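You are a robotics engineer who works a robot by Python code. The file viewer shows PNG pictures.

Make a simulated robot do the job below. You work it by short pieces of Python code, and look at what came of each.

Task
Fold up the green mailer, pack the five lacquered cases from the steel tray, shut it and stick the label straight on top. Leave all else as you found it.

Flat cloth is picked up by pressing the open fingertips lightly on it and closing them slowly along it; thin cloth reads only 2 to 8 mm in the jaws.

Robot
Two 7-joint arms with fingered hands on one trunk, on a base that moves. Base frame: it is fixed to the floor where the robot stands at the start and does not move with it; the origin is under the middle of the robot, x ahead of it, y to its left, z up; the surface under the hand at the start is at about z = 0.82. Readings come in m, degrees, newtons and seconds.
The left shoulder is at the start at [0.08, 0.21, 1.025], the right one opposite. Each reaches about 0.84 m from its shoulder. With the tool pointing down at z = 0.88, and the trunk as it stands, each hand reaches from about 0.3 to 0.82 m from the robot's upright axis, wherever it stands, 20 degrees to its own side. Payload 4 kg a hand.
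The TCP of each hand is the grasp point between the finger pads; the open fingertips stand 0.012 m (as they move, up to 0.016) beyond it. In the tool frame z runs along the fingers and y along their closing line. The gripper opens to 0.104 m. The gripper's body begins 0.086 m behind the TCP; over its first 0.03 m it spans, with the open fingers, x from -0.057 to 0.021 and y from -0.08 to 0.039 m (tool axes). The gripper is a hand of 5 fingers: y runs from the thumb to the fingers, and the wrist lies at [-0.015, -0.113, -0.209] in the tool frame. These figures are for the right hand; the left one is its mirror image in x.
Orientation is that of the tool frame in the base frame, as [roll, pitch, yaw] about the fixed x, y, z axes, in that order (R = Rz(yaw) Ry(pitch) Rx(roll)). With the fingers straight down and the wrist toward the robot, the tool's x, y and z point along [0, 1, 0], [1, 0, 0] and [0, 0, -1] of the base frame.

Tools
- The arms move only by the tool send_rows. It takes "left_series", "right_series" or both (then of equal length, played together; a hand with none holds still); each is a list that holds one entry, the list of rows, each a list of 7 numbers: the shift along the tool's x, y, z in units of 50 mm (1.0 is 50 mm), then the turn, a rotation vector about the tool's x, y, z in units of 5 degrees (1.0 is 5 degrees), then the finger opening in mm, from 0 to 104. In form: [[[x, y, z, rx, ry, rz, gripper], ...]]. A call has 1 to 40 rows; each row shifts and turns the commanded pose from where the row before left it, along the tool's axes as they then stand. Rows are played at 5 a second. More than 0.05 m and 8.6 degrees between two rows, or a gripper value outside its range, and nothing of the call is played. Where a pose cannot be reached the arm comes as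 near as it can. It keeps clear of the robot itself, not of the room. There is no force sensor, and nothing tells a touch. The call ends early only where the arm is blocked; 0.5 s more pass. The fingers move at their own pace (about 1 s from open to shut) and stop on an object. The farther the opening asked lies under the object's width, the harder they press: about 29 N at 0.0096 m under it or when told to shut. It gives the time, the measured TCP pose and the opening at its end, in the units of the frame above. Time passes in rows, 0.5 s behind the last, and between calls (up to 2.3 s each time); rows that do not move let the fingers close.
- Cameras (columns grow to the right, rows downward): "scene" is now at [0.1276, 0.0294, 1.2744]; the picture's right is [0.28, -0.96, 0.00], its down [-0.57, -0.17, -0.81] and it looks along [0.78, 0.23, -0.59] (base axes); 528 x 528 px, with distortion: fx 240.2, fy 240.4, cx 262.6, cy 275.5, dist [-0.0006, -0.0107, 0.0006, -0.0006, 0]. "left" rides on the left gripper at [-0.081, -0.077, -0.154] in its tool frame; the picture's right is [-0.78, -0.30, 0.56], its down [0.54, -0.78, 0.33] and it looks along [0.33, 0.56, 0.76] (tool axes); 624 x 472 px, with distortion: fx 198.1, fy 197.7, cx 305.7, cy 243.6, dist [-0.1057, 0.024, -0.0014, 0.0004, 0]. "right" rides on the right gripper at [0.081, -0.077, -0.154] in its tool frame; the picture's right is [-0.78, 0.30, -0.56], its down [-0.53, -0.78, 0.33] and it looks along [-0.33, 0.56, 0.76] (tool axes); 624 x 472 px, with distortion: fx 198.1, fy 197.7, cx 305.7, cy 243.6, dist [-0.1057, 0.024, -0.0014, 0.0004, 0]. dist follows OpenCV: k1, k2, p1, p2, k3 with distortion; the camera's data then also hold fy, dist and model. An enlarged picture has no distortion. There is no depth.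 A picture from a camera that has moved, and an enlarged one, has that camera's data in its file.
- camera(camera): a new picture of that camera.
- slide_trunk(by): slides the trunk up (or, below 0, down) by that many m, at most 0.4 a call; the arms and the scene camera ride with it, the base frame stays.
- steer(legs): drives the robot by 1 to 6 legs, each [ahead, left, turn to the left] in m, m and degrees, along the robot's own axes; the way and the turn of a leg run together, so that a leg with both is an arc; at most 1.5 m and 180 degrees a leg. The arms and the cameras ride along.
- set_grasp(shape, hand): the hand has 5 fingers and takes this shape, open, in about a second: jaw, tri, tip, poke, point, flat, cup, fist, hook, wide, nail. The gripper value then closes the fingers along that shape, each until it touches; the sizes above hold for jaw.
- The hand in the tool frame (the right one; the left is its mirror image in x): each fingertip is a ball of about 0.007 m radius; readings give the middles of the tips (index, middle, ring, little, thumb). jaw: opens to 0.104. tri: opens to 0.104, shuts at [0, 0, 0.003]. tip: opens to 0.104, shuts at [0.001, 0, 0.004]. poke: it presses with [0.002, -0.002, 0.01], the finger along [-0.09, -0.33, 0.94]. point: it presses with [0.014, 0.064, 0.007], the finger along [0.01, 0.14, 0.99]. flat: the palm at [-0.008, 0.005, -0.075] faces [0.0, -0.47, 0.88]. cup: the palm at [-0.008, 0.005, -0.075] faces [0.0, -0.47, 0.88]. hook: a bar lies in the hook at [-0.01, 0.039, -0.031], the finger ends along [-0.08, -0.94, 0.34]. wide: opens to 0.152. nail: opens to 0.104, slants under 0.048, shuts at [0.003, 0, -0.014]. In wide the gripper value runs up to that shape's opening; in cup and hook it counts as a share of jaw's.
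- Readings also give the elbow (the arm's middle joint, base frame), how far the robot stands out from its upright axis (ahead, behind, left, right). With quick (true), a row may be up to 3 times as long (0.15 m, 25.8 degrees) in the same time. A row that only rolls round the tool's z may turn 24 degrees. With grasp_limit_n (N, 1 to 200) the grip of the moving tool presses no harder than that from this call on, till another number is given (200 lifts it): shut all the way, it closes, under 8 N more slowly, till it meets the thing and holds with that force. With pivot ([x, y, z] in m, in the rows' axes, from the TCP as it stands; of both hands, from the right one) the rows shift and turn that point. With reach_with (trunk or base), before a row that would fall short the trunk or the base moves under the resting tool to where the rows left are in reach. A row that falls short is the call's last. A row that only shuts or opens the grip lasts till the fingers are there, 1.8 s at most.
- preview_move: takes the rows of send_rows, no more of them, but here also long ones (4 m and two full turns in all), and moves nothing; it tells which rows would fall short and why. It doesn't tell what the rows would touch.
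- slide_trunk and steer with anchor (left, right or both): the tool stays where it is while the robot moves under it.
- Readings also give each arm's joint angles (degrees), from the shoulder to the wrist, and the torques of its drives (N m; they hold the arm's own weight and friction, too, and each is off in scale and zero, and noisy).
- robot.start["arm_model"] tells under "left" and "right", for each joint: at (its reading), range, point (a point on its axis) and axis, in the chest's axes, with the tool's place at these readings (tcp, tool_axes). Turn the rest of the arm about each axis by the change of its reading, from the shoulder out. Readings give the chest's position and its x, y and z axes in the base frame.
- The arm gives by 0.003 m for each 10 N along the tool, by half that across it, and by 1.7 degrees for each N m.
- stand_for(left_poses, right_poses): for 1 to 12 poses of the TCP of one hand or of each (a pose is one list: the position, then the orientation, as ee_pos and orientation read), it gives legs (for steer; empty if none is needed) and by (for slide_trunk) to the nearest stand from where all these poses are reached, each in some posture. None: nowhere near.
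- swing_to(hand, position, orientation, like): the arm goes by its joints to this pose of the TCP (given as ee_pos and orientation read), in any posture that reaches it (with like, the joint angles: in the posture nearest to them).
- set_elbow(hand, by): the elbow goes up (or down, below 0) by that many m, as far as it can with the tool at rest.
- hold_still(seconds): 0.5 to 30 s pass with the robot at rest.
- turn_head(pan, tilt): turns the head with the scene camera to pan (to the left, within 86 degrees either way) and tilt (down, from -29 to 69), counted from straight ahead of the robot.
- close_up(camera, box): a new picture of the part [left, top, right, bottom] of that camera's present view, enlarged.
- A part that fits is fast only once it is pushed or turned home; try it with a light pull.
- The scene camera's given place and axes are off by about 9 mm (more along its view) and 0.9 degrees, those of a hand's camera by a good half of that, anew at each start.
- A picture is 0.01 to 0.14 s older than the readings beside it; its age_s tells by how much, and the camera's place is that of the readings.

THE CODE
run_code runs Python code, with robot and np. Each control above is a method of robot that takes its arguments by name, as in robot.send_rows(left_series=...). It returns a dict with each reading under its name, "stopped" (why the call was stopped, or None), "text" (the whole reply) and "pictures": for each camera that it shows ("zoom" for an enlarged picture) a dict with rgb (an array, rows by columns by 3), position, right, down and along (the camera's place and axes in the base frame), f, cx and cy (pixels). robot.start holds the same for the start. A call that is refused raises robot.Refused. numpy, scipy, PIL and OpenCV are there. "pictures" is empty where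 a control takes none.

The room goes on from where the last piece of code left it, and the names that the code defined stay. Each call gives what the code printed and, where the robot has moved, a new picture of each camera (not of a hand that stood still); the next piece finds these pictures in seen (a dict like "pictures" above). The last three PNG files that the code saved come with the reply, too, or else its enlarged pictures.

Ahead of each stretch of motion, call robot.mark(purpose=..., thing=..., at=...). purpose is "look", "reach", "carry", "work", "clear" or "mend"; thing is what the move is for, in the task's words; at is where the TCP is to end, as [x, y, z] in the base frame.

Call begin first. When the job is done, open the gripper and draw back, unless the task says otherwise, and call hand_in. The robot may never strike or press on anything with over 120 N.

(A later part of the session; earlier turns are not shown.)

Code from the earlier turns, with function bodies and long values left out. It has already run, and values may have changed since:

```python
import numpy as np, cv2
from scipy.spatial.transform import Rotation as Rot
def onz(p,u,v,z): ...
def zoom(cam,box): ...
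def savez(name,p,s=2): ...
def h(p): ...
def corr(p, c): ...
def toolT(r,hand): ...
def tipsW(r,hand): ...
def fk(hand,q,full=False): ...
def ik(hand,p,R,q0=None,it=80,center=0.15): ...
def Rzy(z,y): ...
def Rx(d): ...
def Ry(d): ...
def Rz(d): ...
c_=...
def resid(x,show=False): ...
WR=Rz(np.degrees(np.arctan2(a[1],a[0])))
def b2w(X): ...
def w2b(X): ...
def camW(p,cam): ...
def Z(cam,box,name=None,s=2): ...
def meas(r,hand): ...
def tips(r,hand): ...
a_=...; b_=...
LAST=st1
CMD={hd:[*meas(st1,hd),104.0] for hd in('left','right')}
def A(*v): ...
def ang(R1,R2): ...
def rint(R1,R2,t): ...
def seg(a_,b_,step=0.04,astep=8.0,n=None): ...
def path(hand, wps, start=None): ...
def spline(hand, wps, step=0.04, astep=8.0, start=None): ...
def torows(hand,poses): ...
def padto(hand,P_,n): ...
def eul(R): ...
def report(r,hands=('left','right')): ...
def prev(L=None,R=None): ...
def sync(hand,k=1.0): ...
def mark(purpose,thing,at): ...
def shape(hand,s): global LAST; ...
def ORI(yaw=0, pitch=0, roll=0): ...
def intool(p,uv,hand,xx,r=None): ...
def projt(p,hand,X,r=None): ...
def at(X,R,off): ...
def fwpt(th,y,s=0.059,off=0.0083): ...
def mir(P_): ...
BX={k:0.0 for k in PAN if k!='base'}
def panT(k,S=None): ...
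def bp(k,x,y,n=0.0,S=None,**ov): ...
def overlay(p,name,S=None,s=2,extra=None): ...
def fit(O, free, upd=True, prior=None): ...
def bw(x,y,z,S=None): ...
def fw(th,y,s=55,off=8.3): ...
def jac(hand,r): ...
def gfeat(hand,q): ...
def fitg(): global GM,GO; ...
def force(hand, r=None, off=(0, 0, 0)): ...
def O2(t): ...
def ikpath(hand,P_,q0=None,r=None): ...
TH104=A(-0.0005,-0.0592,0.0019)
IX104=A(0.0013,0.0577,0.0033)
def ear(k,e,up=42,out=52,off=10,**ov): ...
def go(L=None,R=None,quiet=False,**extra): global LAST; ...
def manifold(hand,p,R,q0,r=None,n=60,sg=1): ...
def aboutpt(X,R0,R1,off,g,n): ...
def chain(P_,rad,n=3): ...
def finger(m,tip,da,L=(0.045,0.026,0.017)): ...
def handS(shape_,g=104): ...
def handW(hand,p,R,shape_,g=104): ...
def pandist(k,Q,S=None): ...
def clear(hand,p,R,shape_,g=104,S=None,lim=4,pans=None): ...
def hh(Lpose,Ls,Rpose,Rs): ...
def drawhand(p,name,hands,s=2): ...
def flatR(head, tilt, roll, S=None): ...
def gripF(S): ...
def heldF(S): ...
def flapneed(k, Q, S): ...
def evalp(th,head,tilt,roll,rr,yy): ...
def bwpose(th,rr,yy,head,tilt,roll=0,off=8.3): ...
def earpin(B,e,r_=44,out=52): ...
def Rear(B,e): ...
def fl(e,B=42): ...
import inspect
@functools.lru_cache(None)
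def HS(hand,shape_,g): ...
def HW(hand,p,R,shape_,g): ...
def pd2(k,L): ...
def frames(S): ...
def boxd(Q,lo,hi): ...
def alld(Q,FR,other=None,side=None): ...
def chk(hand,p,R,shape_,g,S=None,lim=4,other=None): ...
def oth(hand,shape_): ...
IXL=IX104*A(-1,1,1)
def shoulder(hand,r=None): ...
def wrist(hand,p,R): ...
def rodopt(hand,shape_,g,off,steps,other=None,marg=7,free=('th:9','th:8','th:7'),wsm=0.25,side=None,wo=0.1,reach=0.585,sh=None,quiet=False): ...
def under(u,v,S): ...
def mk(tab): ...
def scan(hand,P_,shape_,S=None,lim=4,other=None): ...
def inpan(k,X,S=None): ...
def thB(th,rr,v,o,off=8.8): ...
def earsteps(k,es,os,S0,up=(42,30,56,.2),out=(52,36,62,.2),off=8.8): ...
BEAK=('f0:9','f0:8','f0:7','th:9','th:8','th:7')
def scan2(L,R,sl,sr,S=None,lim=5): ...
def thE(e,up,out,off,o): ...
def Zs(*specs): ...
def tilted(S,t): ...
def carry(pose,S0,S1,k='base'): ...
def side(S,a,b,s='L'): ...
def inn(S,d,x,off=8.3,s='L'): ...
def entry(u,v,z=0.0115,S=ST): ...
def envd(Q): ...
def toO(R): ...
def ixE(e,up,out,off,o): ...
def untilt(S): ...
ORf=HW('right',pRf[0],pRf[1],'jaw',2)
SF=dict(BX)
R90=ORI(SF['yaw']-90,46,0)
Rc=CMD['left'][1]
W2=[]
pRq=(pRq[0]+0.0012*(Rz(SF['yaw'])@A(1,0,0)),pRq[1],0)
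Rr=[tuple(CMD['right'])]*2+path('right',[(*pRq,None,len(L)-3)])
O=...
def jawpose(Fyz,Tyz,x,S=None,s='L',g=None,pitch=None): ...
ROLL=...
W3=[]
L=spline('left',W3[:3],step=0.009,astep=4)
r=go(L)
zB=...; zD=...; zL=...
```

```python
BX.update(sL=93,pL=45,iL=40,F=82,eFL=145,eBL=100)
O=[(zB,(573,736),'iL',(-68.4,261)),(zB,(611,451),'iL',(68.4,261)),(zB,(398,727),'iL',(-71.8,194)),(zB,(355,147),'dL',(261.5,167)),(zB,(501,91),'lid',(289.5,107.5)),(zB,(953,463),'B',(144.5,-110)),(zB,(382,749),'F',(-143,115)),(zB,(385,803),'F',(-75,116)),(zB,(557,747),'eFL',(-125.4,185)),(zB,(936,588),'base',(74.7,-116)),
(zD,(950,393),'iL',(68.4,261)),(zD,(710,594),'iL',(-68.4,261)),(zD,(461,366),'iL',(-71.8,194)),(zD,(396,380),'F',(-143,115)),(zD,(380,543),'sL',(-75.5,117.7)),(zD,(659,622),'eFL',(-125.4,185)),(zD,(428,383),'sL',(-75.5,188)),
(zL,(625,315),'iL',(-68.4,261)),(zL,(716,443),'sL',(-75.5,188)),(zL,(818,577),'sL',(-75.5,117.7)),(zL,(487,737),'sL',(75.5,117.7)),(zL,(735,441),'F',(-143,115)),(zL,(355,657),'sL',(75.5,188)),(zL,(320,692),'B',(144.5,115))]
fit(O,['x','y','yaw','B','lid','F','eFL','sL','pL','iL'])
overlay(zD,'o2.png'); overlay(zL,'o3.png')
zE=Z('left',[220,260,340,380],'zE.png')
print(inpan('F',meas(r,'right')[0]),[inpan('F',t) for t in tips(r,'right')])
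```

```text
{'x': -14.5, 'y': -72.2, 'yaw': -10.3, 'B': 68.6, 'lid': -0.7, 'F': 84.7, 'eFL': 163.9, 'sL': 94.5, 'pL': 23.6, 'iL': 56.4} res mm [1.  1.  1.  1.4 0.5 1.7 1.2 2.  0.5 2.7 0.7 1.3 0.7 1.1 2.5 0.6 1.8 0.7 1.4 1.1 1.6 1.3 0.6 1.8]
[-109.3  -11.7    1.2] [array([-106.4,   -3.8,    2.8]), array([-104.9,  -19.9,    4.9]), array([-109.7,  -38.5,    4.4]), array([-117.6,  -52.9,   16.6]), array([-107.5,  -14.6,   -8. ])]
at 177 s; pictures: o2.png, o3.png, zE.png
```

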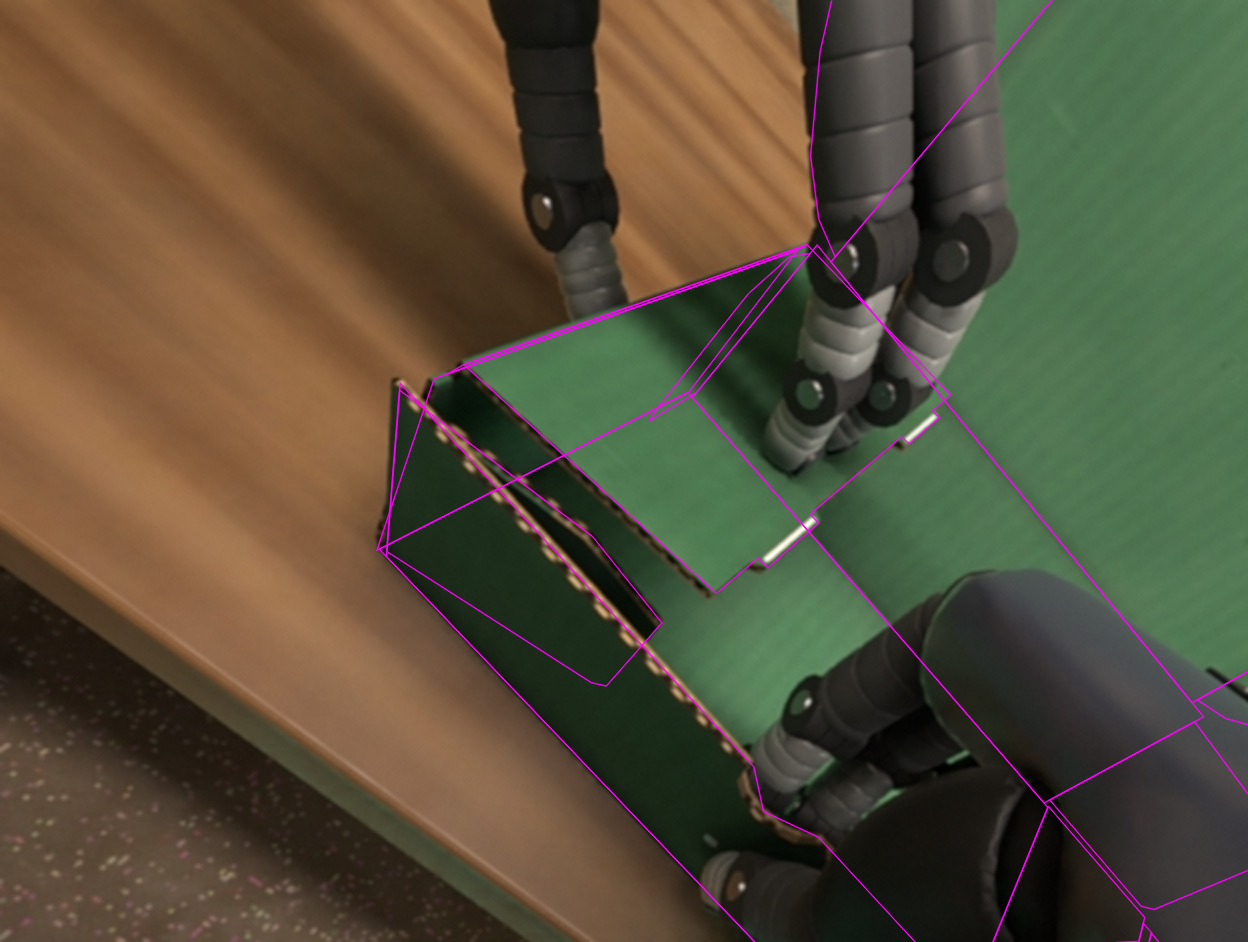

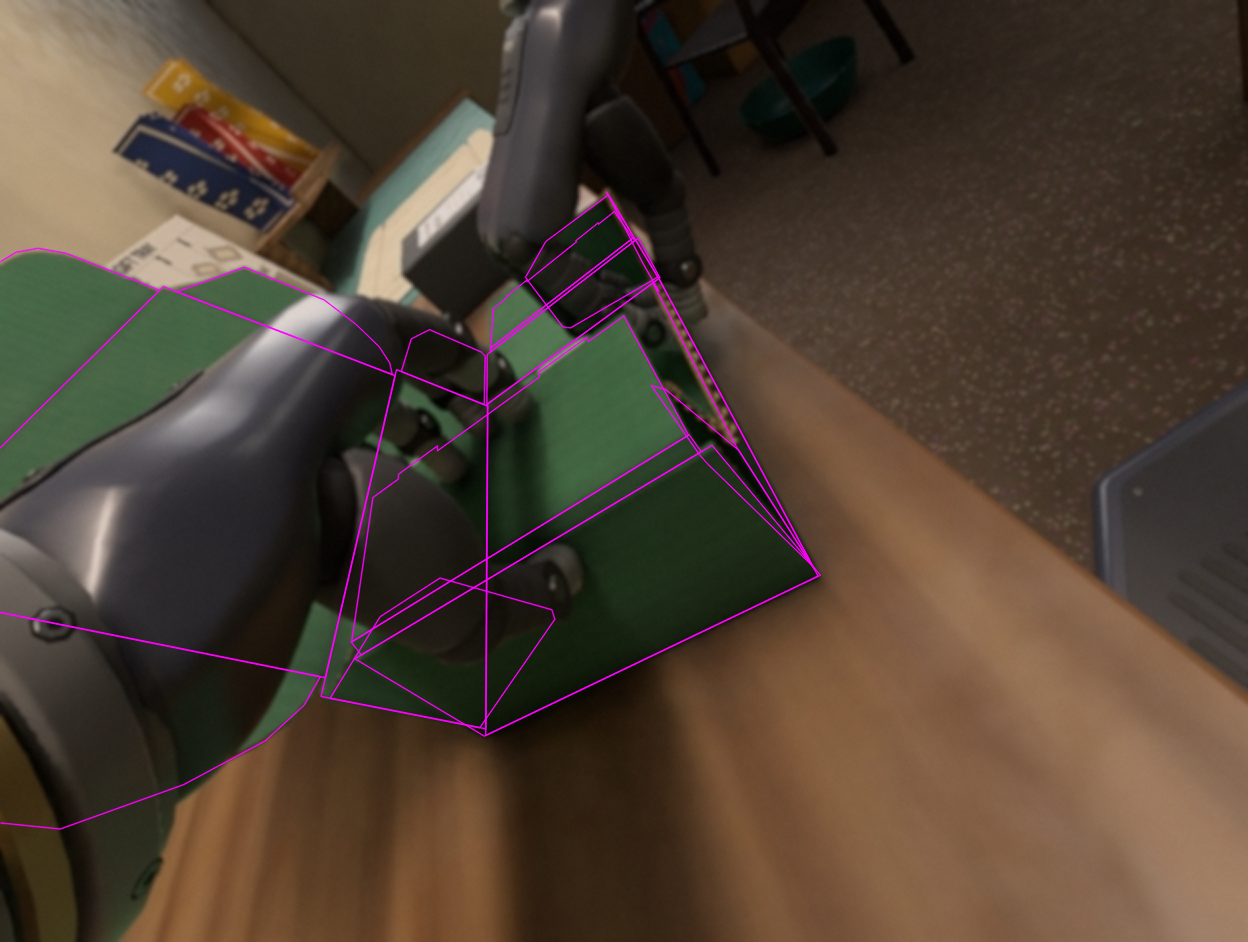

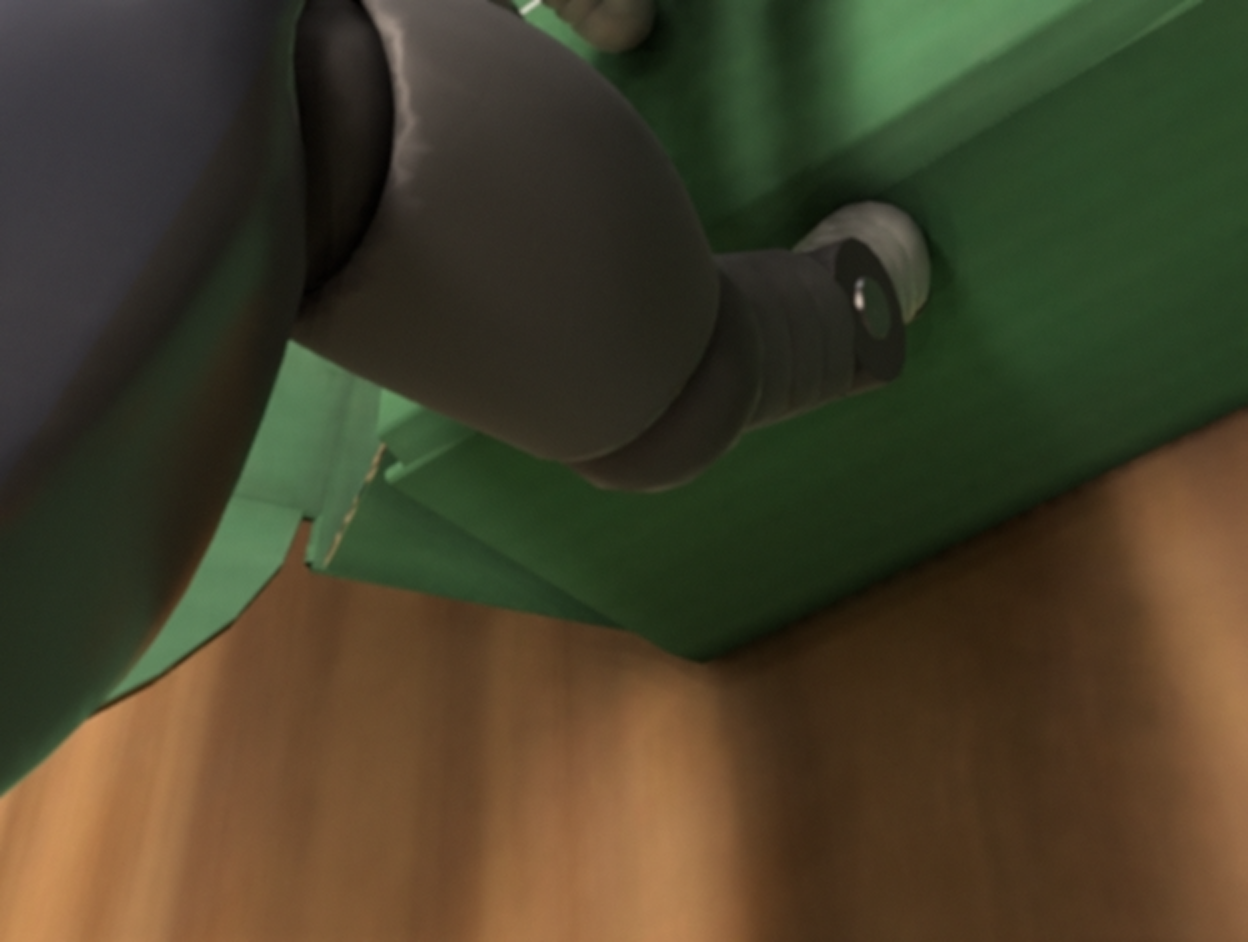

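```python
zS=Z('scene',[310,130,470,290],'zS.png')
print(onz(zB,h((0,0)),0) if 0 else '')
BX.update(eBL=125)
S0=dict(BX,F=75)
OL_=oth('left','jaw'); THR=TH104; IXR=IX104
es=[-5,25,55,85,110,135,158]
for shp,g,off,free,os in[('jaw',104,THR,('th:9','th:8'),[(-10,0,45)]*7),('tip',104,THR,('th:9','th:8'),[(-10,-10,45)]*7),('jaw',104,A(0.006,0.059,0.003),('f0:9','f0:8','f1:9','f1:8'),[(55,10,30)]*7),('tip',104,IXR,('f0:9','f0:8'),[(55,10,30)]*7),('jaw',0,A(0,-0.008,0.003),BEAK,[(0,0,40)]*7)]:
    print(shp,g,off)
    W_=rodopt('right',shp,g,off,earsteps('eBR',es,os,S0),OL_,free=free,side={'eBR':-1},wo=0.05,marg=7,wsm=0.4)
```

```text
jaw 104 [-0.0005 -0.0592  0.0019]
-5 [51. 56. 14. -8. 52.] [ 0.116 -0.239  0.041] reach 0.585 c3 | th:9-eBR -1
25 [42. 52. 10. -7. 51.] [ 0.089 -0.234  0.043] reach 0.545 c1 | th:9-eBR -1
55 [42. 52.  7. -6. 50.] [ 0.071 -0.221  0.053] reach 0.506 c1 | th:9-eBR -1
85 [41. 51.  0. -3. 56.] [ 0.064 -0.204  0.058] reach 0.478 c1 | th:9-eBR -0
110 [41. 50. -5. -3. 64.] [ 0.068 -0.188  0.058] reach 0.478 c1 | th:9-eBR 0
135 [ 41.  47. -16.  -0.  67.] [ 0.078 -0.185  0.056] reach 0.452 c2 | th:9-eBR 0
158 [ 41.  51. -25.   9.  68.] [ 0.084 -0.188  0.055] reach 0.419 c3 | th:9-eBR 0
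tip 104 [-0.0005 -0.0592  0.0019]
-5 [ 44.  51.   4. -19.  50.] [ 0.113 -0.236  0.027] reach 0.585 c1 | th:9-eBR -1
25 [ 42.  52.   2. -18.  49.] [ 0.088 -0.235  0.036] reach 0.549 c0 | th:9-eBR -1
55 [ 42.  52.  -0. -16.  48.] [ 0.07  -0.22   0.045] reach 0.514 c0 | th:9-eBR -1
85 [ 41.  52.  -7. -13.  54.] [ 0.063 -0.204  0.053] reach 0.479 c1 | th:9-eBR -0
110 [ 41.  51. -14. -10.  61.] [ 0.067 -0.191  0.055] reach 0.464 c1 | th:9-eBR 0
135 [ 41.  49. -20.  -6.  66.] [ 0.077 -0.183  0.054] reach 0.451 c2 | th:9-eBR 0
158 [ 41.  51. -30.   4.  67.] [ 0.084 -0.188  0.053] reach 0.415 c3 | th:9-eBR 0
jaw 104 [0.006 0.059 0.003]
-5 [ 42.  52.  17. -57.  19.] [ 0.035 -0.283  0.082] reach 0.585 c11 | f0:9-eBR 1
25 [ 42.  52.  17. -53.  34.] [ 0.009 -0.289  0.084] reach 0.585 c10 | f0:9-eBR 0
55 [ 42.  52.  17. -42.  44.] [-0.018 -0.275  0.08 ] reach 0.555 c8 | f0:9-eBR 0
85 [ 42.  52.  17. -29.  48.] [-0.036 -0.247  0.076] reach 0.510 c6 | f0:9-eBR 1
110 [ 42.  52.  18. -17.  49.] [-0.039 -0.219  0.069] reach 0.469 c4 | f0:9-eBR 1
135 [42. 52. 10. -7. 40.] [-0.036 -0.185  0.061] reach 0.388 c5 | f0:9-eBR 0
158 [42. 52. -8. -2. 26.] [-0.023 -0.152  0.053] reach 0.308 c9 | f0:9-eBR 1
tip 104 [0.0013 0.0577 0.0033]
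-5 [ 42.  52.  24. -47.  29.] [ 0.032 -0.289  0.074] reach 0.585 c8 | f0:9-eBR 2
25 [ 42.  52.  25. -42.  40.] [ 0.007 -0.291  0.077] reach 0.585 c7 | f0:9-eBR 1
55 [ 42.  52.  25. -31.  48.] [-0.02  -0.274  0.076] reach 0.553 c5 | f0:9-eBR 0
85 [ 42.  52.  24. -19.  50.] [-0.037 -0.244  0.073] reach 0.507 c4 | f0:9-eBR -0
110 [42. 52. 23. -8. 50.] [-0.041 -0.214  0.066] reach 0.463 c3 | f0:9-eBR -0
135 [42. 52. 21.  4. 47.] [-0.034 -0.186  0.056] reach 0.421 c3 | f0:9-eBR -1
158 [42. 49. 28. 13. 34.] [-0.016 -0.178  0.042] reach 0.404 c5 | f0:9-eBR -1
jaw 0 [ 0.    -0.008  0.003]
-5 [ 49.  56.  15. -26.  44.] [ 0.067 -0.255  0.042] reach 0.585 c3 | th:9-eBR 0
25 [ 43.  52.  14. -24.  46.] [ 0.04  -0.247  0.047] reach 0.553 c1 | th:9-eBR -0
55 [ 41.  52.   1. -15.  46.] [ 0.02  -0.232  0.055] reach 0.470 c2 | f0:9-eBR -2
85 [ 42.  52. -15.  -1.  49.] [ 0.012 -0.21   0.062] reach 0.374 c4 | f0:9-eBR -2
110 [ 42.  52. -26.  11.  52.] [ 0.013 -0.19   0.063] reach 0.332 c3 | f0:9-eBR -2
135 [ 42.  52. -38.  23.  47.] [ 0.022 -0.171  0.061] reach 0.333 c5 | f0:9-eBR -1
158 [ 43.  52. -51.  35.  40.] [ 0.036 -0.159  0.057] reach 0.394 c8 | f0:9-eBR -1
at 177 s; pictures: zS.png
```

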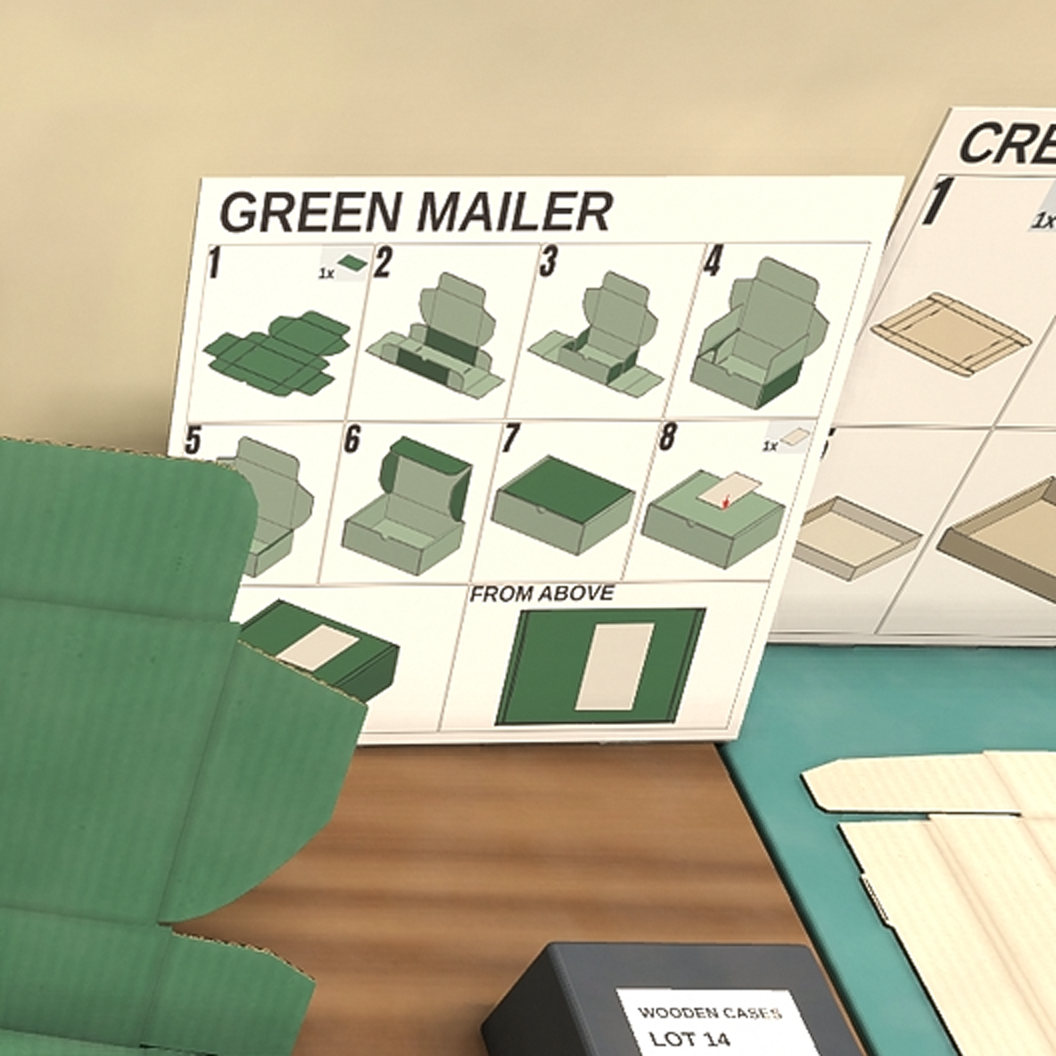

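```python
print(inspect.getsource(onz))
a_=onz(zS,h((738,742)),0.0); b_=onz(zS,h((362,746)),0.0); c_=onz(zS,h((550,943)),0.07); d_=onz(zS,h((808,945)),0.07); print(a_,b_,c_,d_)
```

```text
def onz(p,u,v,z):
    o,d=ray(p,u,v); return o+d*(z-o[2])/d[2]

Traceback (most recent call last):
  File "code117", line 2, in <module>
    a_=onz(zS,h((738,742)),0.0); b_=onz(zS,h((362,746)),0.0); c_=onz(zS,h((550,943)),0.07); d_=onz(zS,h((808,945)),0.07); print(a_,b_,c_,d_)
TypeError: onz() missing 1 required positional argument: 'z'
at 177 s; pictures: none, as the robot has not moved
```

```python
def oz(p,uv,z): return onz(p,*h(uv),z)
print(oz(zS,(738,742),0),oz(zS,(362,746),0),oz(zS,(550,943),.07),oz(zS,(808,945),.07))
def envd(Q):
    xs=0.232+(Q[:,1]+0.245)*0.10
    return {'table':boxd(Q,(-0.126,-1,-0.05),(0.5,1,0)),'tray':np.minimum(boxd(Q,(-0.085,0.287,-0.05),(0.305,0.525,0.015)),boxd(Q,(-0.065,0.308,-0.05),(0.26,0.48,0.023))),'printer':boxd(Q,(-0.09,-0.495,-0.05),(0.055,-0.365,0.073)),
            'sheet':np.maximum((xs+0.25*Q[:,2]-Q[:,0])*.95,Q[:,1]+0.235)*1000-Q[:,3]*1000,'wall':(0.44-Q[:,0]-Q[:,3])*1000}
es=[0,28,56,85,110,135,160]; ups=[46,46,45,43,40,37,34]
os_=[(8,-7,51),(7,-7,51),(5,-6,51),(0,-4,55),(-6,-2,62),(-15,1,66),(-25,8,68)]
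st=sum([earsteps('eBR',[e],[o],S0,up=(u,u-5,u+8,.3),out=(53,40,60,.3)) for e,o,u in zip(es,os_,ups)],[])
WE=rodopt('right','jaw',104,THR,st,OL_,free=('th:9','th:8'),side={'eBR':-1},wo=0.08,marg=7,wsm=0.4)
Rp=ORI(4,-4,50); pp_=at(ear('eBR',0,50,56,20),Rp,THR); print(pp_)
p0,R0=meas(LAST,'right')
Rr=[(p0,R0,30),(p0+A(0,0,0.012),R0,50)]
Rr+=spline('right',[(p0+A(0.004,-0.015,0.062),rint(R0,Rp,.05),75),(A(-0.02,-0.235,0.125),rint(R0,Rp,.45),104),(A(0.045,-0.30,0.112),rint(R0,Rp,.7),104),(A(0.11,-0.285,0.075),rint(R0,Rp,.9),104),(pp_,Rp,104)],step=0.035,start=Rr[-1])
print(len(Rr)); scan2(None,Rr,'jaw','jaw',S0,lim=10); prev(None,Rr)
print([round(np.linalg.norm(wrist('right',p,R)-shoulder('right')),3) for p,R,g in Rr])
```

```text
[ 0.2381 -0.5755  0.    ] [ 0.2358 -0.3614  0.    ] [ 0.0524 -0.3726  0.07  ] [ 0.0505 -0.4908  0.07  ]
0 [49. 54. 15. -8. 53.] [ 0.11  -0.236  0.041] reach 0.585 c1 | th:9-eBR -1
28 [46. 53. 13. -7. 52.] [ 0.087 -0.231  0.048] reach 0.552 c0 | th:9-eBR -1
56 [45. 53. 10. -7. 52.] [ 0.07  -0.216  0.055] reach 0.519 c0 | th:9-eBR -1
85 [43. 53.  3. -3. 58.] [ 0.063 -0.202  0.061] reach 0.486 c1 | th:9-eBR -0
110 [40. 52. -3. -2. 66.] [ 0.066 -0.185  0.058] reach 0.486 c1 | th:9-eBR 0
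135 [ 37.  52. -16.   3.  67.] [ 0.073 -0.185  0.054] reach 0.443 c2 | th:9-eBR 0
160 [ 34.  53. -25.  11.  67.] [ 0.082 -0.186  0.049] reach 0.416 c1 | th:9-eBR 0
[ 0.1237 -0.2541  0.0402]
15
0 L [-0.012  0.025  0.076]  | R [-0.092 -0.07   0.037] th:5-F -5 | hh 45
1 L [-0.012  0.025  0.076]  | R [-0.092 -0.07   0.049] th:6-F 3 | hh 41
9 L [-0.012  0.025  0.076]  | R [ 0.012 -0.279  0.121] f0:9-dR 3 | hh 249
14 L [-0.012  0.025  0.076]  | R [ 0.124 -0.254  0.04 ] f2:9-table 9 | hh 247
right hand would fall short: row 13, 14, 15 (row 13: joint 1, 2 at its end (1 is at the shoulder); short by 0.036 m and 4.0 degrees; another posture of the arm reaches the last pose; with reach_with the robot looks for a place from which the rows are in reach)
right fingertips at the last pose, as now bent (base frame): [[0.828, -0.017, 0.865], [0.819, -0.029, 0.851], [0.81, -0.039, 0.844], [0.811, -0.059, 0.837], [0.813, -0.019, 0.861]]
[np.float64(0.266), np.float64(0.258), np.float64(0.234), np.float64(0.226), np.float64(0.23), np.float64(0.247), np.float64(0.276), np.float64(0.312), np.float64(0.351), np.float64(0.398), np.float64(0.441), np.float64(0.477), np.float64(0.514), np.float64(0.538), np.float64(0.552)]
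at 177 s; pictures: scene
```

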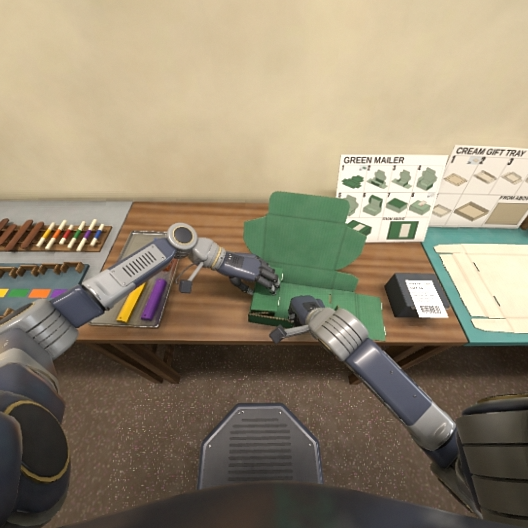

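```python
def prevt(L=None,R=None):
    n=max(len(L or []),len(R or [])); kw={}
    for hd,P_ in(('left',L),('right',R)):
        if P_:
            P_=padto(hd,P_,n)
            if n>40: P_=[P_[int(round(i))] for i in np.linspace(0,n-1,40)]
            kw[hd+'_series']=[torows(hd,P_)]
    return ' / '.join(l for l in robot.preview_move(**kw)['text'].split('\n') if 'reach' in l or 'short' in l)
def envd(Q):
    return {'table':boxd(Q,(-0.126,-1,-0.05),(0.5,1,0)),'tray':np.minimum(boxd(Q,(-0.085,0.287,-0.05),(0.305,0.525,0.015)),boxd(Q,(-0.065,0.308,-0.05),(0.26,0.48,0.023))),'printer':boxd(Q,(-0.09,-0.495,-0.05),(0.055,-0.367,0.073)),
            'sheet':np.maximum((0.233+0.25*Q[:,2]-Q[:,0])*.95,Q[:,1]+0.235)*1000-Q[:,3]*1000,'wall':(0.44-Q[:,0]-Q[:,3])*1000}
head_=[(p0,R0,30),(p0+A(0,0,0.012),R0,50)]
C=[]
for x1,y1,z1,f1 in[(-0.07,-0.25,0.115,.6),(-0.09,-0.27,0.115,.8),(-0.05,-0.24,0.115,.8),(-0.05,-0.27,0.115,.3),(-0.09,-0.29,0.12,.3)]:
    Rr=head_+spline('right',[(p0+A(0.002,-0.02,0.06),rint(R0,Rp,.08),75),(A(x1,y1,z1),rint(R0,Rp,f1),104),(A(0.04,-0.31,0.112),rint(R0,Rp,max(.8,f1)),104),(A(0.11,-0.288,0.075),rint(R0,Rp,.95),104),(pp_,Rp,104)],step=0.035,start=head_[-1])
    C.append(Rr); print(len(Rr),prevt(None,Rr))
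```

```text
16 right hand would fall short: row 13, 14, 15, 16 (row 13: joint 1, 2 at its end (1 is at the shoulder); short by 0.006 m and 0.0 degrees; another posture of the arm reaches the last pose; with reach_with the robot looks for a place from which the rows are in reach)
17 right hand would fall short: row 14, 15, 16, 17 (row 14: joint 1, 2 at its end (1 is at the shoulder); short by 0.007 m and 1.0 degrees; another posture of the arm reaches the last pose; with reach_with the robot looks for a place from which the rows are in reach)
16 right hand would fall short: row 13, 14, 15, 16 (row 13: joint 1, 2 at its end (1 is at the shoulder); short by 0.009 m and 1.0 degrees; another posture of the arm reaches the last pose; with reach_with the robot looks for a place from which the rows are in reach)
16 right hand would fall short: row 13, 14, 15, 16 (row 13: joint 1, 2 at its end (1 is at the shoulder); short by 0.006 m and 1.0 degrees; another posture of the arm reaches the last pose; with reach_with the robot looks for a place from which the rows are in reach)
17 right hand would fall short: row 14, 15, 16, 17 (row 14: joint 1 at its end (1 is at the shoulder); short by 0.005 m and 0.0 degrees; another posture of the arm reaches the last pose; with reach_with the robot looks for a place from which the rows are in reach)
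at 177 s; pictures: scene
```

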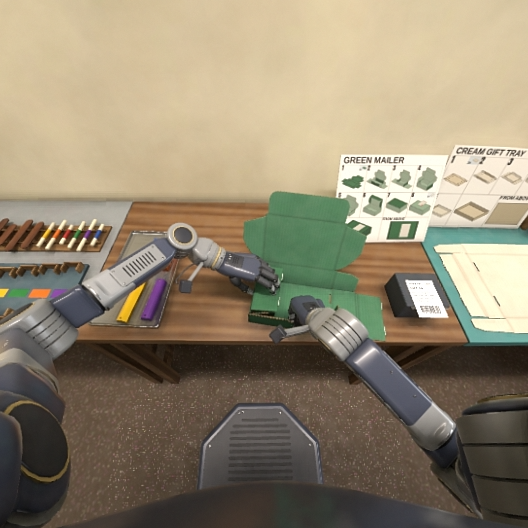

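```python
def fkW(hand,q,r=None):
    r=r or LAST; Ch=np.array(r['chest axes']).T; p,R,P_,A_=fk(hand,q,True)
    return b2w(np.array(r['chest position'])+Ch@p),WR.T@Ch@R,np.array([b2w(np.array(r['chest position'])+Ch@x) for x in P_])
def iks(hand,pose,inits):
    return [ikpath(hand,[pose]*3,q0=q0)[-1] for q0 in inits]
pa=(p0+A(0.002,-0.03,0.075),R0,75); qa=ikpath('right',[pa]*2)[-1][0]; print(qa)
for pb in[(A(0.03,-0.31,0.125),rint(R0,Rp,.8),104),(A(-0.05,-0.26,0.125),rint(R0,Rp,.5),104)]:
  for qb,e,ea in iks('right',pb,[[-40,45,77,70,-90,-40,0],[-70,40,90,100,-80,-50,30],[-60,20,50,100,-50,-40,10]]):
    print(qb,e,ea)
    out=[]
    for t in np.linspace(0,1,9):
        p,R,P_=fkW('right',qa+(qb-qa)*t); out.append((p.round(3).tolist(),chk('right',p,R,'jaw',90,S0,10,OL_)))
    print(out)
```

```text
[-62.  -6.  46. 130.   2. -90.  11.]
[   5.   82.  111.   74.  -50. -103.  -77.] 0.0 0.0
[([-0.091, -0.098, 0.11], ''), ([-0.049, -0.17, 0.104], ''), ([-0.036, -0.238, 0.091], ''), ([-0.042, -0.286, 0.073], ''), ([-0.052, -0.31, 0.055], 'f3:6-printer -14'), ([-0.052, -0.315, 0.046], 'f1:9-iR 8 f3:4-printer -23'), ([-0.037, -0.31, 0.052], 'f2:9-iR 10 f3:3-printer -20'), ([-0.007, -0.306, 0.078], 'f3:5-printer -7'), ([0.031, -0.313, 0.126], '')]
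[  25.   36.   26.   74.   38. -108.  -26.] 0.0 0.0
[([-0.091, -0.098, 0.11], ''), ([-0.08, -0.105, 0.087], ''), ([-0.065, -0.113, 0.072], 'th:9-F 4'), ([-0.045, -0.125, 0.066], ''), ([-0.023, -0.144, 0.067], ''), ([-0.001, -0.172, 0.075], 'f2:9-B -0 th:9-eFR 9 f3:9-eBR -3 f2:6-lid 4 f2:4-dR 2'), ([0.018, -0.209, 0.088], 'f1:9-B -0 f1:9-eBR 0 f0:9-lid -6 f1:4-dR -10'), ([0.03, -0.257, 0.105], 'f0:6-dR -3'), ([0.032, -0.311, 0.125], '')]
[  33.   34.   14.   74.   45. -106.  -23.] 0.0 0.0
[([-0.091, -0.098, 0.11], ''), ([-0.082, -0.099, 0.087], ''), ([-0.066, -0.103, 0.073], 'th:9-F 5'), ([-0.046, -0.112, 0.068], ''), ([-0.023, -0.131, 0.07], ''), ([-0.0, -0.161, 0.078], 'f3:9-B -2 f3:8-eBR -1 f3:8-lid 3 f3:6-dR -0'), ([0.018, -0.202, 0.09], 'f1:9-B -1 f1:9-eBR 2 f1:9-lid -4 f0:3-dR -9'), ([0.027, -0.253, 0.105], 'f0:6-dR -7'), ([0.025, -0.313, 0.121], '')]
[-12.  88. 115. 106. -52. -99. -99.] 0.0 0.0
[([-0.091, -0.098, 0.11], ''), ([-0.045, -0.162, 0.131], ''), ([-0.03, -0.229, 0.14], ''), ([-0.037, -0.284, 0.136], ''), ([-0.056, -0.316, 0.124], ''), ([-0.074, -0.325, 0.109], ''), ([-0.081, -0.312, 0.1], ''), ([-0.072, -0.288, 0.103], ''), ([-0.048, -0.26, 0.124], '')]
[  25.   16.   17.  106.   40. -109.  -22.] 0.0 0.0
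[([-0.091, -0.098, 0.11], ''), ([-0.089, -0.108, 0.099], ''), ([-0.085, -0.119, 0.093], ''), ([-0.078, -0.132, 0.091], ''), ([-0.07, -0.148, 0.092], ''), ([-0.062, -0.169, 0.097], ''), ([-0.055, -0.195, 0.104], ''), ([-0.052, -0.226, 0.112], ''), ([-0.054, -0.26, 0.121], '')]
[  25.   16.   17.  106.   40. -109.  -22.] 0.0 0.0
[([-0.091, -0.098, 0.11], ''), ([-0.089, -0.108, 0.099], ''), ([-0.085, -0.119, 0.093], ''), ([-0.078, -0.132, 0.091], ''), ([-0.07, -0.148, 0.092], ''), ([-0.062, -0.169, 0.097], ''), ([-0.055, -0.195, 0.104], ''), ([-0.052, -0.226, 0.112], ''), ([-0.054, -0.26, 0.121], '')]
at 177 s; pictures: none, as the robot has not moved
```

```python
pa=(p0+A(0.002,-0.03,0.085),R0,80)
for pb in[(A(-0.03,-0.29,0.125),Rp,104),(A(-0.05,-0.28,0.125),rint(R0,Rp,.85),104)]:
  for qb,e,ea in iks('right',pb,[[-30,30,50,95,-20,-80,0],[-50,40,80,100,-50,-70,-30],[0,20,20,100,20,-90,0]]):
    print(qb,e,ea)
    for qa in([-62,-6,46,130,2,-90,11],[-86,-15,62,130,10,-85,15]):
        qa=ikpath('right',[pa]*2,q0=qa)[-1][0]; out=[]
        for t in np.linspace(0,1,7):
            p,R,P_=fkW('right',qa+(qb-qa)*t); out.append((p.round(2).tolist(),chk('right',p,R,'jaw',90,S0,15,OL_)))
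        print('  ',qa,out)
    nx=spline('right',[(A(0.045,-0.31,0.11),Rp,104),(A(0.11,-0.288,0.075),Rp,104),(pp_,Rp,104)]+WE,step=0.035,start=pb)
    print('  ',[(q[0].astype(int).tolist(),float(q[1])) for q in ikpath('right',nx,q0=qb)][::3])
```

```text
[  62.   26.  -21.   82.   69. -102.  -13.] 0.0 0.0
   [-53.  -3.  39. 131.   1. -92.   8.] [([-0.09, -0.1, 0.12], ''), ([-0.08, -0.09, 0.1], ''), ([-0.05, -0.09, 0.1], ''), ([-0.03, -0.11, 0.1], ''), ([-0.01, -0.16, 0.11], ''), ([-0.01, -0.22, 0.12], ''), ([-0.03, -0.29, 0.13], '')]
   [-61.  -4.  46. 131.   1. -92.   9.] [([-0.09, -0.1, 0.12], ''), ([-0.08, -0.09, 0.1], ''), ([-0.06, -0.09, 0.09], ''), ([-0.03, -0.11, 0.1], ''), ([-0.01, -0.15, 0.11], ''), ([-0.01, -0.21, 0.12], 'f3:9-dR 15'), ([-0.03, -0.29, 0.13], '')]
   [([64, 33, -31, 73, 74, -95, -13], 0.0), ([53, 47, -40, 48, 85, -79, -20], 0.0), ([40, 50, -37, 30, 88, -77, -31], 0.0), ([52, 36, -43, 58, 84, -78, -18], 0.0), ([56, 19, -36, 68, 83, -67, -12], 0.0), ([51, 1, -27, 82, 74, -46, -9], 0.0)]
[  11.   87.  125.   82.  -64. -106.  -87.] 0.0 0.0
   [-53.  -3.  39. 131.   1. -92.   8.] [([-0.09, -0.1, 0.12], ''), ([-0.04, -0.23, 0.12], ''), ([-0.06, -0.33, 0.1], 'f1:9-printer 12'), ([-0.1, -0.36, 0.07], 'f1:8-printer -29'), ([-0.12, -0.34, 0.05], 'f2:9-table 8 f1:3-printer -27'), ([-0.09, -0.31, 0.07], 'f3:3-printer -22'), ([-0.03, -0.29, 0.12], '')]
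   [-61.  -4.  46. 131.   1. -92.   9.] [([-0.09, -0.1, 0.12], ''), ([-0.05, -0.22, 0.11], ''), ([-0.07, -0.31, 0.09], 'f2:9-printer 4'), ([-0.11, -0.34, 0.06], 'f2:5-printer -23'), ([-0.12, -0.32, 0.04], 'f0:9-iR 6 f2:9-table -1 f2:3-printer -19'), ([-0.09, -0.29, 0.06], 'f2:9-iR 13 f3:2-printer -17'), ([-0.03, -0.29, 0.12], '')]
   [([12, 84, 122, 73, -59, -105, -79], 0.0), ([12, 71, 106, 48, -36, -97, -59], 0.0), ([13, 61, 87, 30, -18, -91, -51], 0.0), ([-4, 54, 88, 58, -6, -105, -51], 0.0), ([-15, 34, 80, 68, 35, -95, -29], 0.0), ([-48, 5, 79, 82, 69, -52, -12], 0.0)]
[  63.   26.  -23.   82.   69. -102.  -12.] 0.0 0.0
   [-53.  -3.  39. 131.   1. -92.   8.] [([-0.09, -0.1, 0.12], ''), ([-0.08, -0.09, 0.1], ''), ([-0.05, -0.09, 0.1], ''), ([-0.03, -0.11, 0.1], ''), ([-0.01, -0.15, 0.11], ''), ([-0.01, -0.21, 0.12], ''), ([-0.03, -0.29, 0.12], '')]
   [-61.  -4.  46. 131.   1. -92.   9.] [([-0.09, -0.1, 0.12], ''), ([-0.08, -0.09, 0.1], ''), ([-0.06, -0.08, 0.09], ''), ([-0.03, -0.1, 0.1], ''), ([-0.01, -0.15, 0.11], ''), ([-0.01, -0.21, 0.12], ''), ([-0.03, -0.29, 0.12], '')]
   [([65, 34, -32, 73, 75, -95, -13], 0.0), ([53, 47, -41, 48, 86, -79, -20], 0.0), ([40, 50, -37, 30, 88, -77, -31], 0.0), ([52, 36, -43, 58, 84, -78, -18], 0.0), ([56, 19, -36, 68, 83, -67, -12], 0.0), ([51, 1, -27, 82, 74, -46, -9], 0.0)]
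[  61.   21.  -18.   92.   62. -105.  -14.] 0.0 0.0
   [-53.  -3.  39. 131.   1. -92.   8.] [([-0.09, -0.1, 0.12], ''), ([-0.08, -0.1, 0.1], ''), ([-0.06, -0.11, 0.1], ''), ([-0.05, -0.13, 0.1], ''), ([-0.03, -0.17, 0.11], ''), ([-0.03, -0.22, 0.12], ''), ([-0.05, -0.28, 0.12], '')]
   [-61.  -4.  46. 131.   1. -92.   9.] [([-0.09, -0.1, 0.12], ''), ([-0.08, -0.1, 0.1], ''), ([-0.07, -0.1, 0.1], ''), ([-0.05, -0.12, 0.1], ''), ([-0.03, -0.16, 0.11], ''), ([-0.03, -0.22, 0.12], ''), ([-0.05, -0.28, 0.12], '')]
   [([65, 29, -29, 82, 69, -98, -13], 0.0), ([58, 45, -41, 54, 85, -82, -18], 0.0), ([44, 46, -39, 38, 86, -72, -26], 0.0), ([48, 42, -42, 49, 85, -81, -23], 0.0), ([55, 24, -39, 65, 85, -71, -14], 0.0), ([53, 7, -29, 79, 76, -55, -9], 0.0)]
[   6.   90.  124.   92.  -64. -104.  -95.] 0.0 0.0
   [-53.  -3.  39. 131.   1. -92.   8.] [([-0.09, -0.1, 0.12], ''), ([-0.04, -0.22, 0.13], ''), ([-0.06, -0.32, 0.12], ''), ([-0.1, -0.36, 0.09], 'f1:9-printer -5'), ([-0.12, -0.35, 0.07], 'f1:6-printer -20'), ([-0.1, -0.31, 0.08], 'f3:5-printer -9'), ([-0.05, -0.28, 0.13], '')]
   [-61.  -4.  46. 131.   1. -92.   9.] [([-0.09, -0.1, 0.12], ''), ([-0.04, -0.22, 0.13], ''), ([-0.06, -0.31, 0.11], ''), ([-0.1, -0.34, 0.08], 'f2:9-printer -17'), ([-0.12, -0.33, 0.06], 'f2:4-printer -18'), ([-0.1, -0.3, 0.08], 'f3:4-printer -5'), ([-0.05, -0.28, 0.13], '')]
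   [([9, 87, 122, 82, -62, -104, -87], 0.0), ([12, 75, 110, 54, -43, -100, -63], 0.0), ([9, 61, 93, 38, -19, -90, -53], 0.0), ([2, 57, 85, 49, -12, -103, -53], 0.0), ([-11, 42, 85, 65, 21, -102, -36], 0.0), ([-33, 15, 76, 79, 59, -69, -16], 0.0)]
[  62.   21.  -20.   92.   63. -105.  -14.] 0.0 0.0
   [-53.  -3.  39. 131.   1. -92.   8.] [([-0.09, -0.1, 0.12], ''), ([-0.08, -0.1, 0.1], ''), ([-0.06, -0.1, 0.1], ''), ([-0.05, -0.13, 0.1], ''), ([-0.03, -0.16, 0.11], ''), ([-0.03, -0.22, 0.12], ''), ([-0.05, -0.27, 0.12], '')]
   [-61.  -4.  46. 131.   1. -92.   9.] [([-0.09, -0.1, 0.12], ''), ([-0.08, -0.09, 0.1], ''), ([-0.07, -0.1, 0.1], ''), ([-0.05, -0.12, 0.1], ''), ([-0.03, -0.16, 0.11], ''), ([-0.03, -0.21, 0.12], ''), ([-0.05, -0.27, 0.12], '')]
   [([66, 29, -30, 82, 69, -98, -13], 0.0), ([58, 45, -42, 54, 85, -82, -18], 0.0), ([44, 46, -39, 38, 87, -72, -26], 0.0), ([48, 42, -42, 49, 85, -81, -23], 0.0), ([55, 24, -39, 65, 85, -71, -14], 0.0), ([53, 7, -29, 79, 76, -55, -9], 0.0)]
at 177 s; pictures: none, as the robot has not moved
```

```python
pl,Rl=meas(LAST,'left'); c=CMD['left']
L=path('left',[(c[0]+0.55*(pl-c[0]),rint(c[1],Rl,0.55),58,None,3)])
mark('mend','left inner wall of the green mailer',L[-1][0])
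r=go(L); print(force('left'))
Rr=[(p0,R0,25),(p0+A(0,0,0.003),R0,45),(p0+A(0,0,0.015),R0,55)]; Rr+=spline('right',[(p0+A(0.001,-0.008,0.05),R0,70),(pa[0],R0,104)],step=0.03,start=Rr[-1])
mark('clear','front wall of the green mailer',pa[0])
r=go(None,Rr); print(force('left'))
pb=(A(-0.05,-0.28,0.13),rint(R0,Rp,.85),104); qb=ikpath('right',[pb]*3,q0=[61,21,-18,92,62,-105,-14])[-1][0]; qa=np.array(r['right_joint angles']); print(qa,qb)
for t in np.linspace(0,1,11):
    p,R,P_=fkW('right',qa+(qb-qa)*t); print(p.round(3),P_[3].round(2),chk('right',p,R,'jaw',104,S0,20,OL_))
zB,=Zs(('scene',[190,200,390,400],'zB.png'))
```

```text
left p [-0.0127  0.0227  0.0778] err mm [-0.7 -2.8 13.3] rot [-2.5  0.4 -0.4] gap 0.0632 q [ 38.  55. -87.  74. 114. -63. -82.] tq [-0.31, 8.01, -2.86, -2.81, -3.17, -0.09, -0.24]
[  0.9  -0.  -23.1]
right p [-0.09   -0.0998  0.1241] err mm [0.  0.2 2.5] rot [ 0.3 -0.4  0.1] gap 0.0963 q [-89.  -9.  71. 133.   3. -93.  15.] tq [1.16, 1.62, 2.4, 5.1, -0.21, 0.79, -0.01]
[  1.    6.8 -26. ]
[-88.8  -8.7  70.7 132.6   3.4 -92.9  15.3] [ 76.  24. -39.  94.  69. -99. -10.]
[-0.093 -0.102  0.127] [-0.4  -0.24  0.13] 
[-0.1   -0.091  0.106] [-0.41 -0.22  0.13] 
[-0.099 -0.079  0.098] [-0.4  -0.2   0.13] 
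[-0.088 -0.07   0.1  ] [-0.39 -0.19  0.12] f0:9-iL 17
[-0.07  -0.07   0.109] [-0.38 -0.18  0.12] 
[-0.05  -0.082  0.12 ] [-0.36 -0.18  0.12] 
[-0.032 -0.105  0.131] [-0.34 -0.19  0.13] 
[-0.02  -0.139  0.139] [-0.33 -0.22  0.13] 
[-0.017 -0.181  0.141] [-0.33 -0.24  0.13] 
[-0.027 -0.229  0.138] [-0.34 -0.27  0.14] 
[-0.05  -0.277  0.129] [-0.36 -0.3   0.14]
at 181 s; pictures: scene, right, left, zB.png
```

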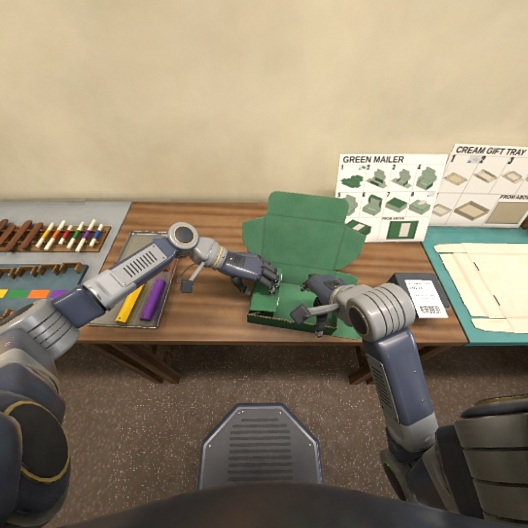

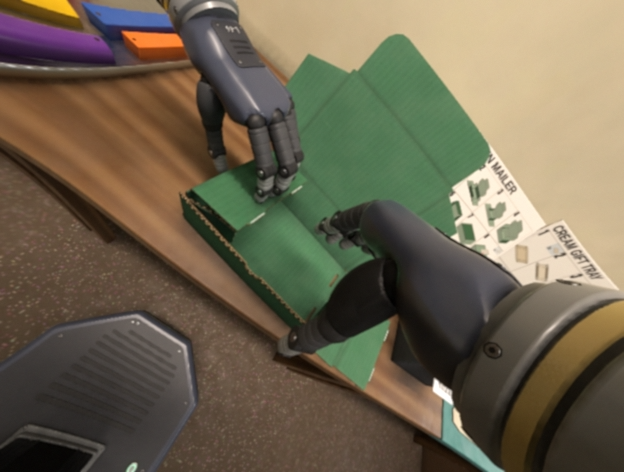

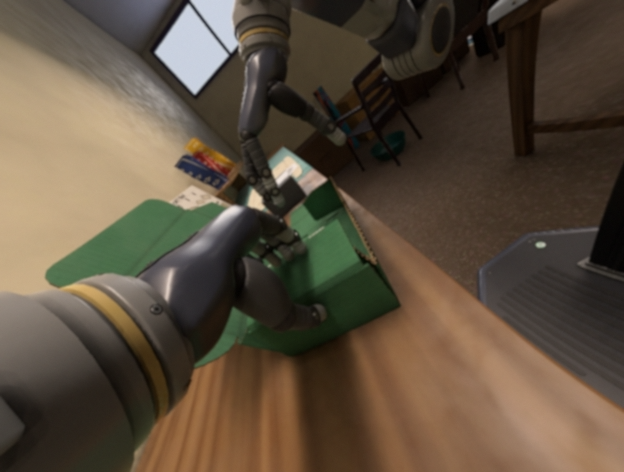

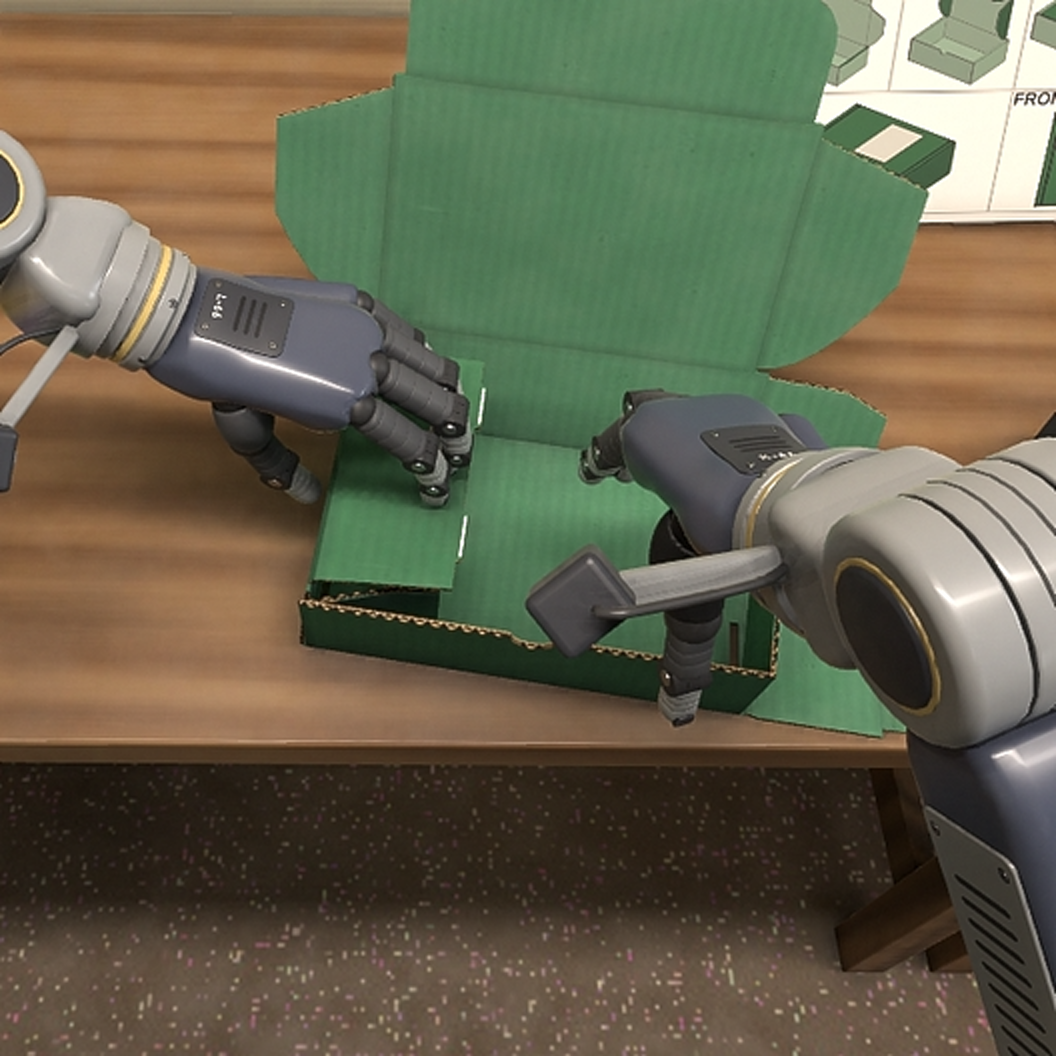

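```python
def swing(hand,p,R,like):
    global LAST
    LAST=robot.swing_to(hand=hand,position=w2b(p).tolist(),orientation=Rot.from_matrix(WR@R).as_euler('xyz',degrees=True).tolist(),like=[float(x) for x in like])
    CMD[hand]=[np.array(p),R,CMD[hand][2]]; print(LAST['stopped']); report(LAST,(hand,)); return LAST
qb=np.array([58,21,-15,92,60,-105,-15.]); OL_=oth('left','jaw'); bad=[]
for t in np.linspace(0,1,13):
    p,R,P_=fkW('right',qa+(qb-qa)*t); c_=chk('right',p,R,'jaw',104,S0,12,OL_)
    if c_: bad.append((t,c_))
print(bad)
if not bad:
    mark('reach','back-right ear of the green mailer',pp_)
    r=swing('right',pb[0],pb[1],qb)
    Rr=spline('right',[(A(0.04,-0.315,0.118),Rp,104),(A(0.108,-0.29,0.078),Rp,104),(pp_,Rp,104)],step=0.035)
    scan2(None,Rr,'jaw','jaw',S0,lim=8); print(prevt(None,Rr+spline('right',WE,step=0.014,start=Rr[-1])))
```

```text
[]
None
right p [-0.0505 -0.2791  0.1301] err mm [-0.5  0.9  0.1] rot [-0.1  0.3  0.1] gap 0.0963 q [  63.   21.  -20.   94.   63. -106.  -13.] tq [0.94, 9.76, 3.07, 5.29, 1.13, 0.22, -0.17]
every row is in reach
at 187 s; pictures: scene, right, left
```

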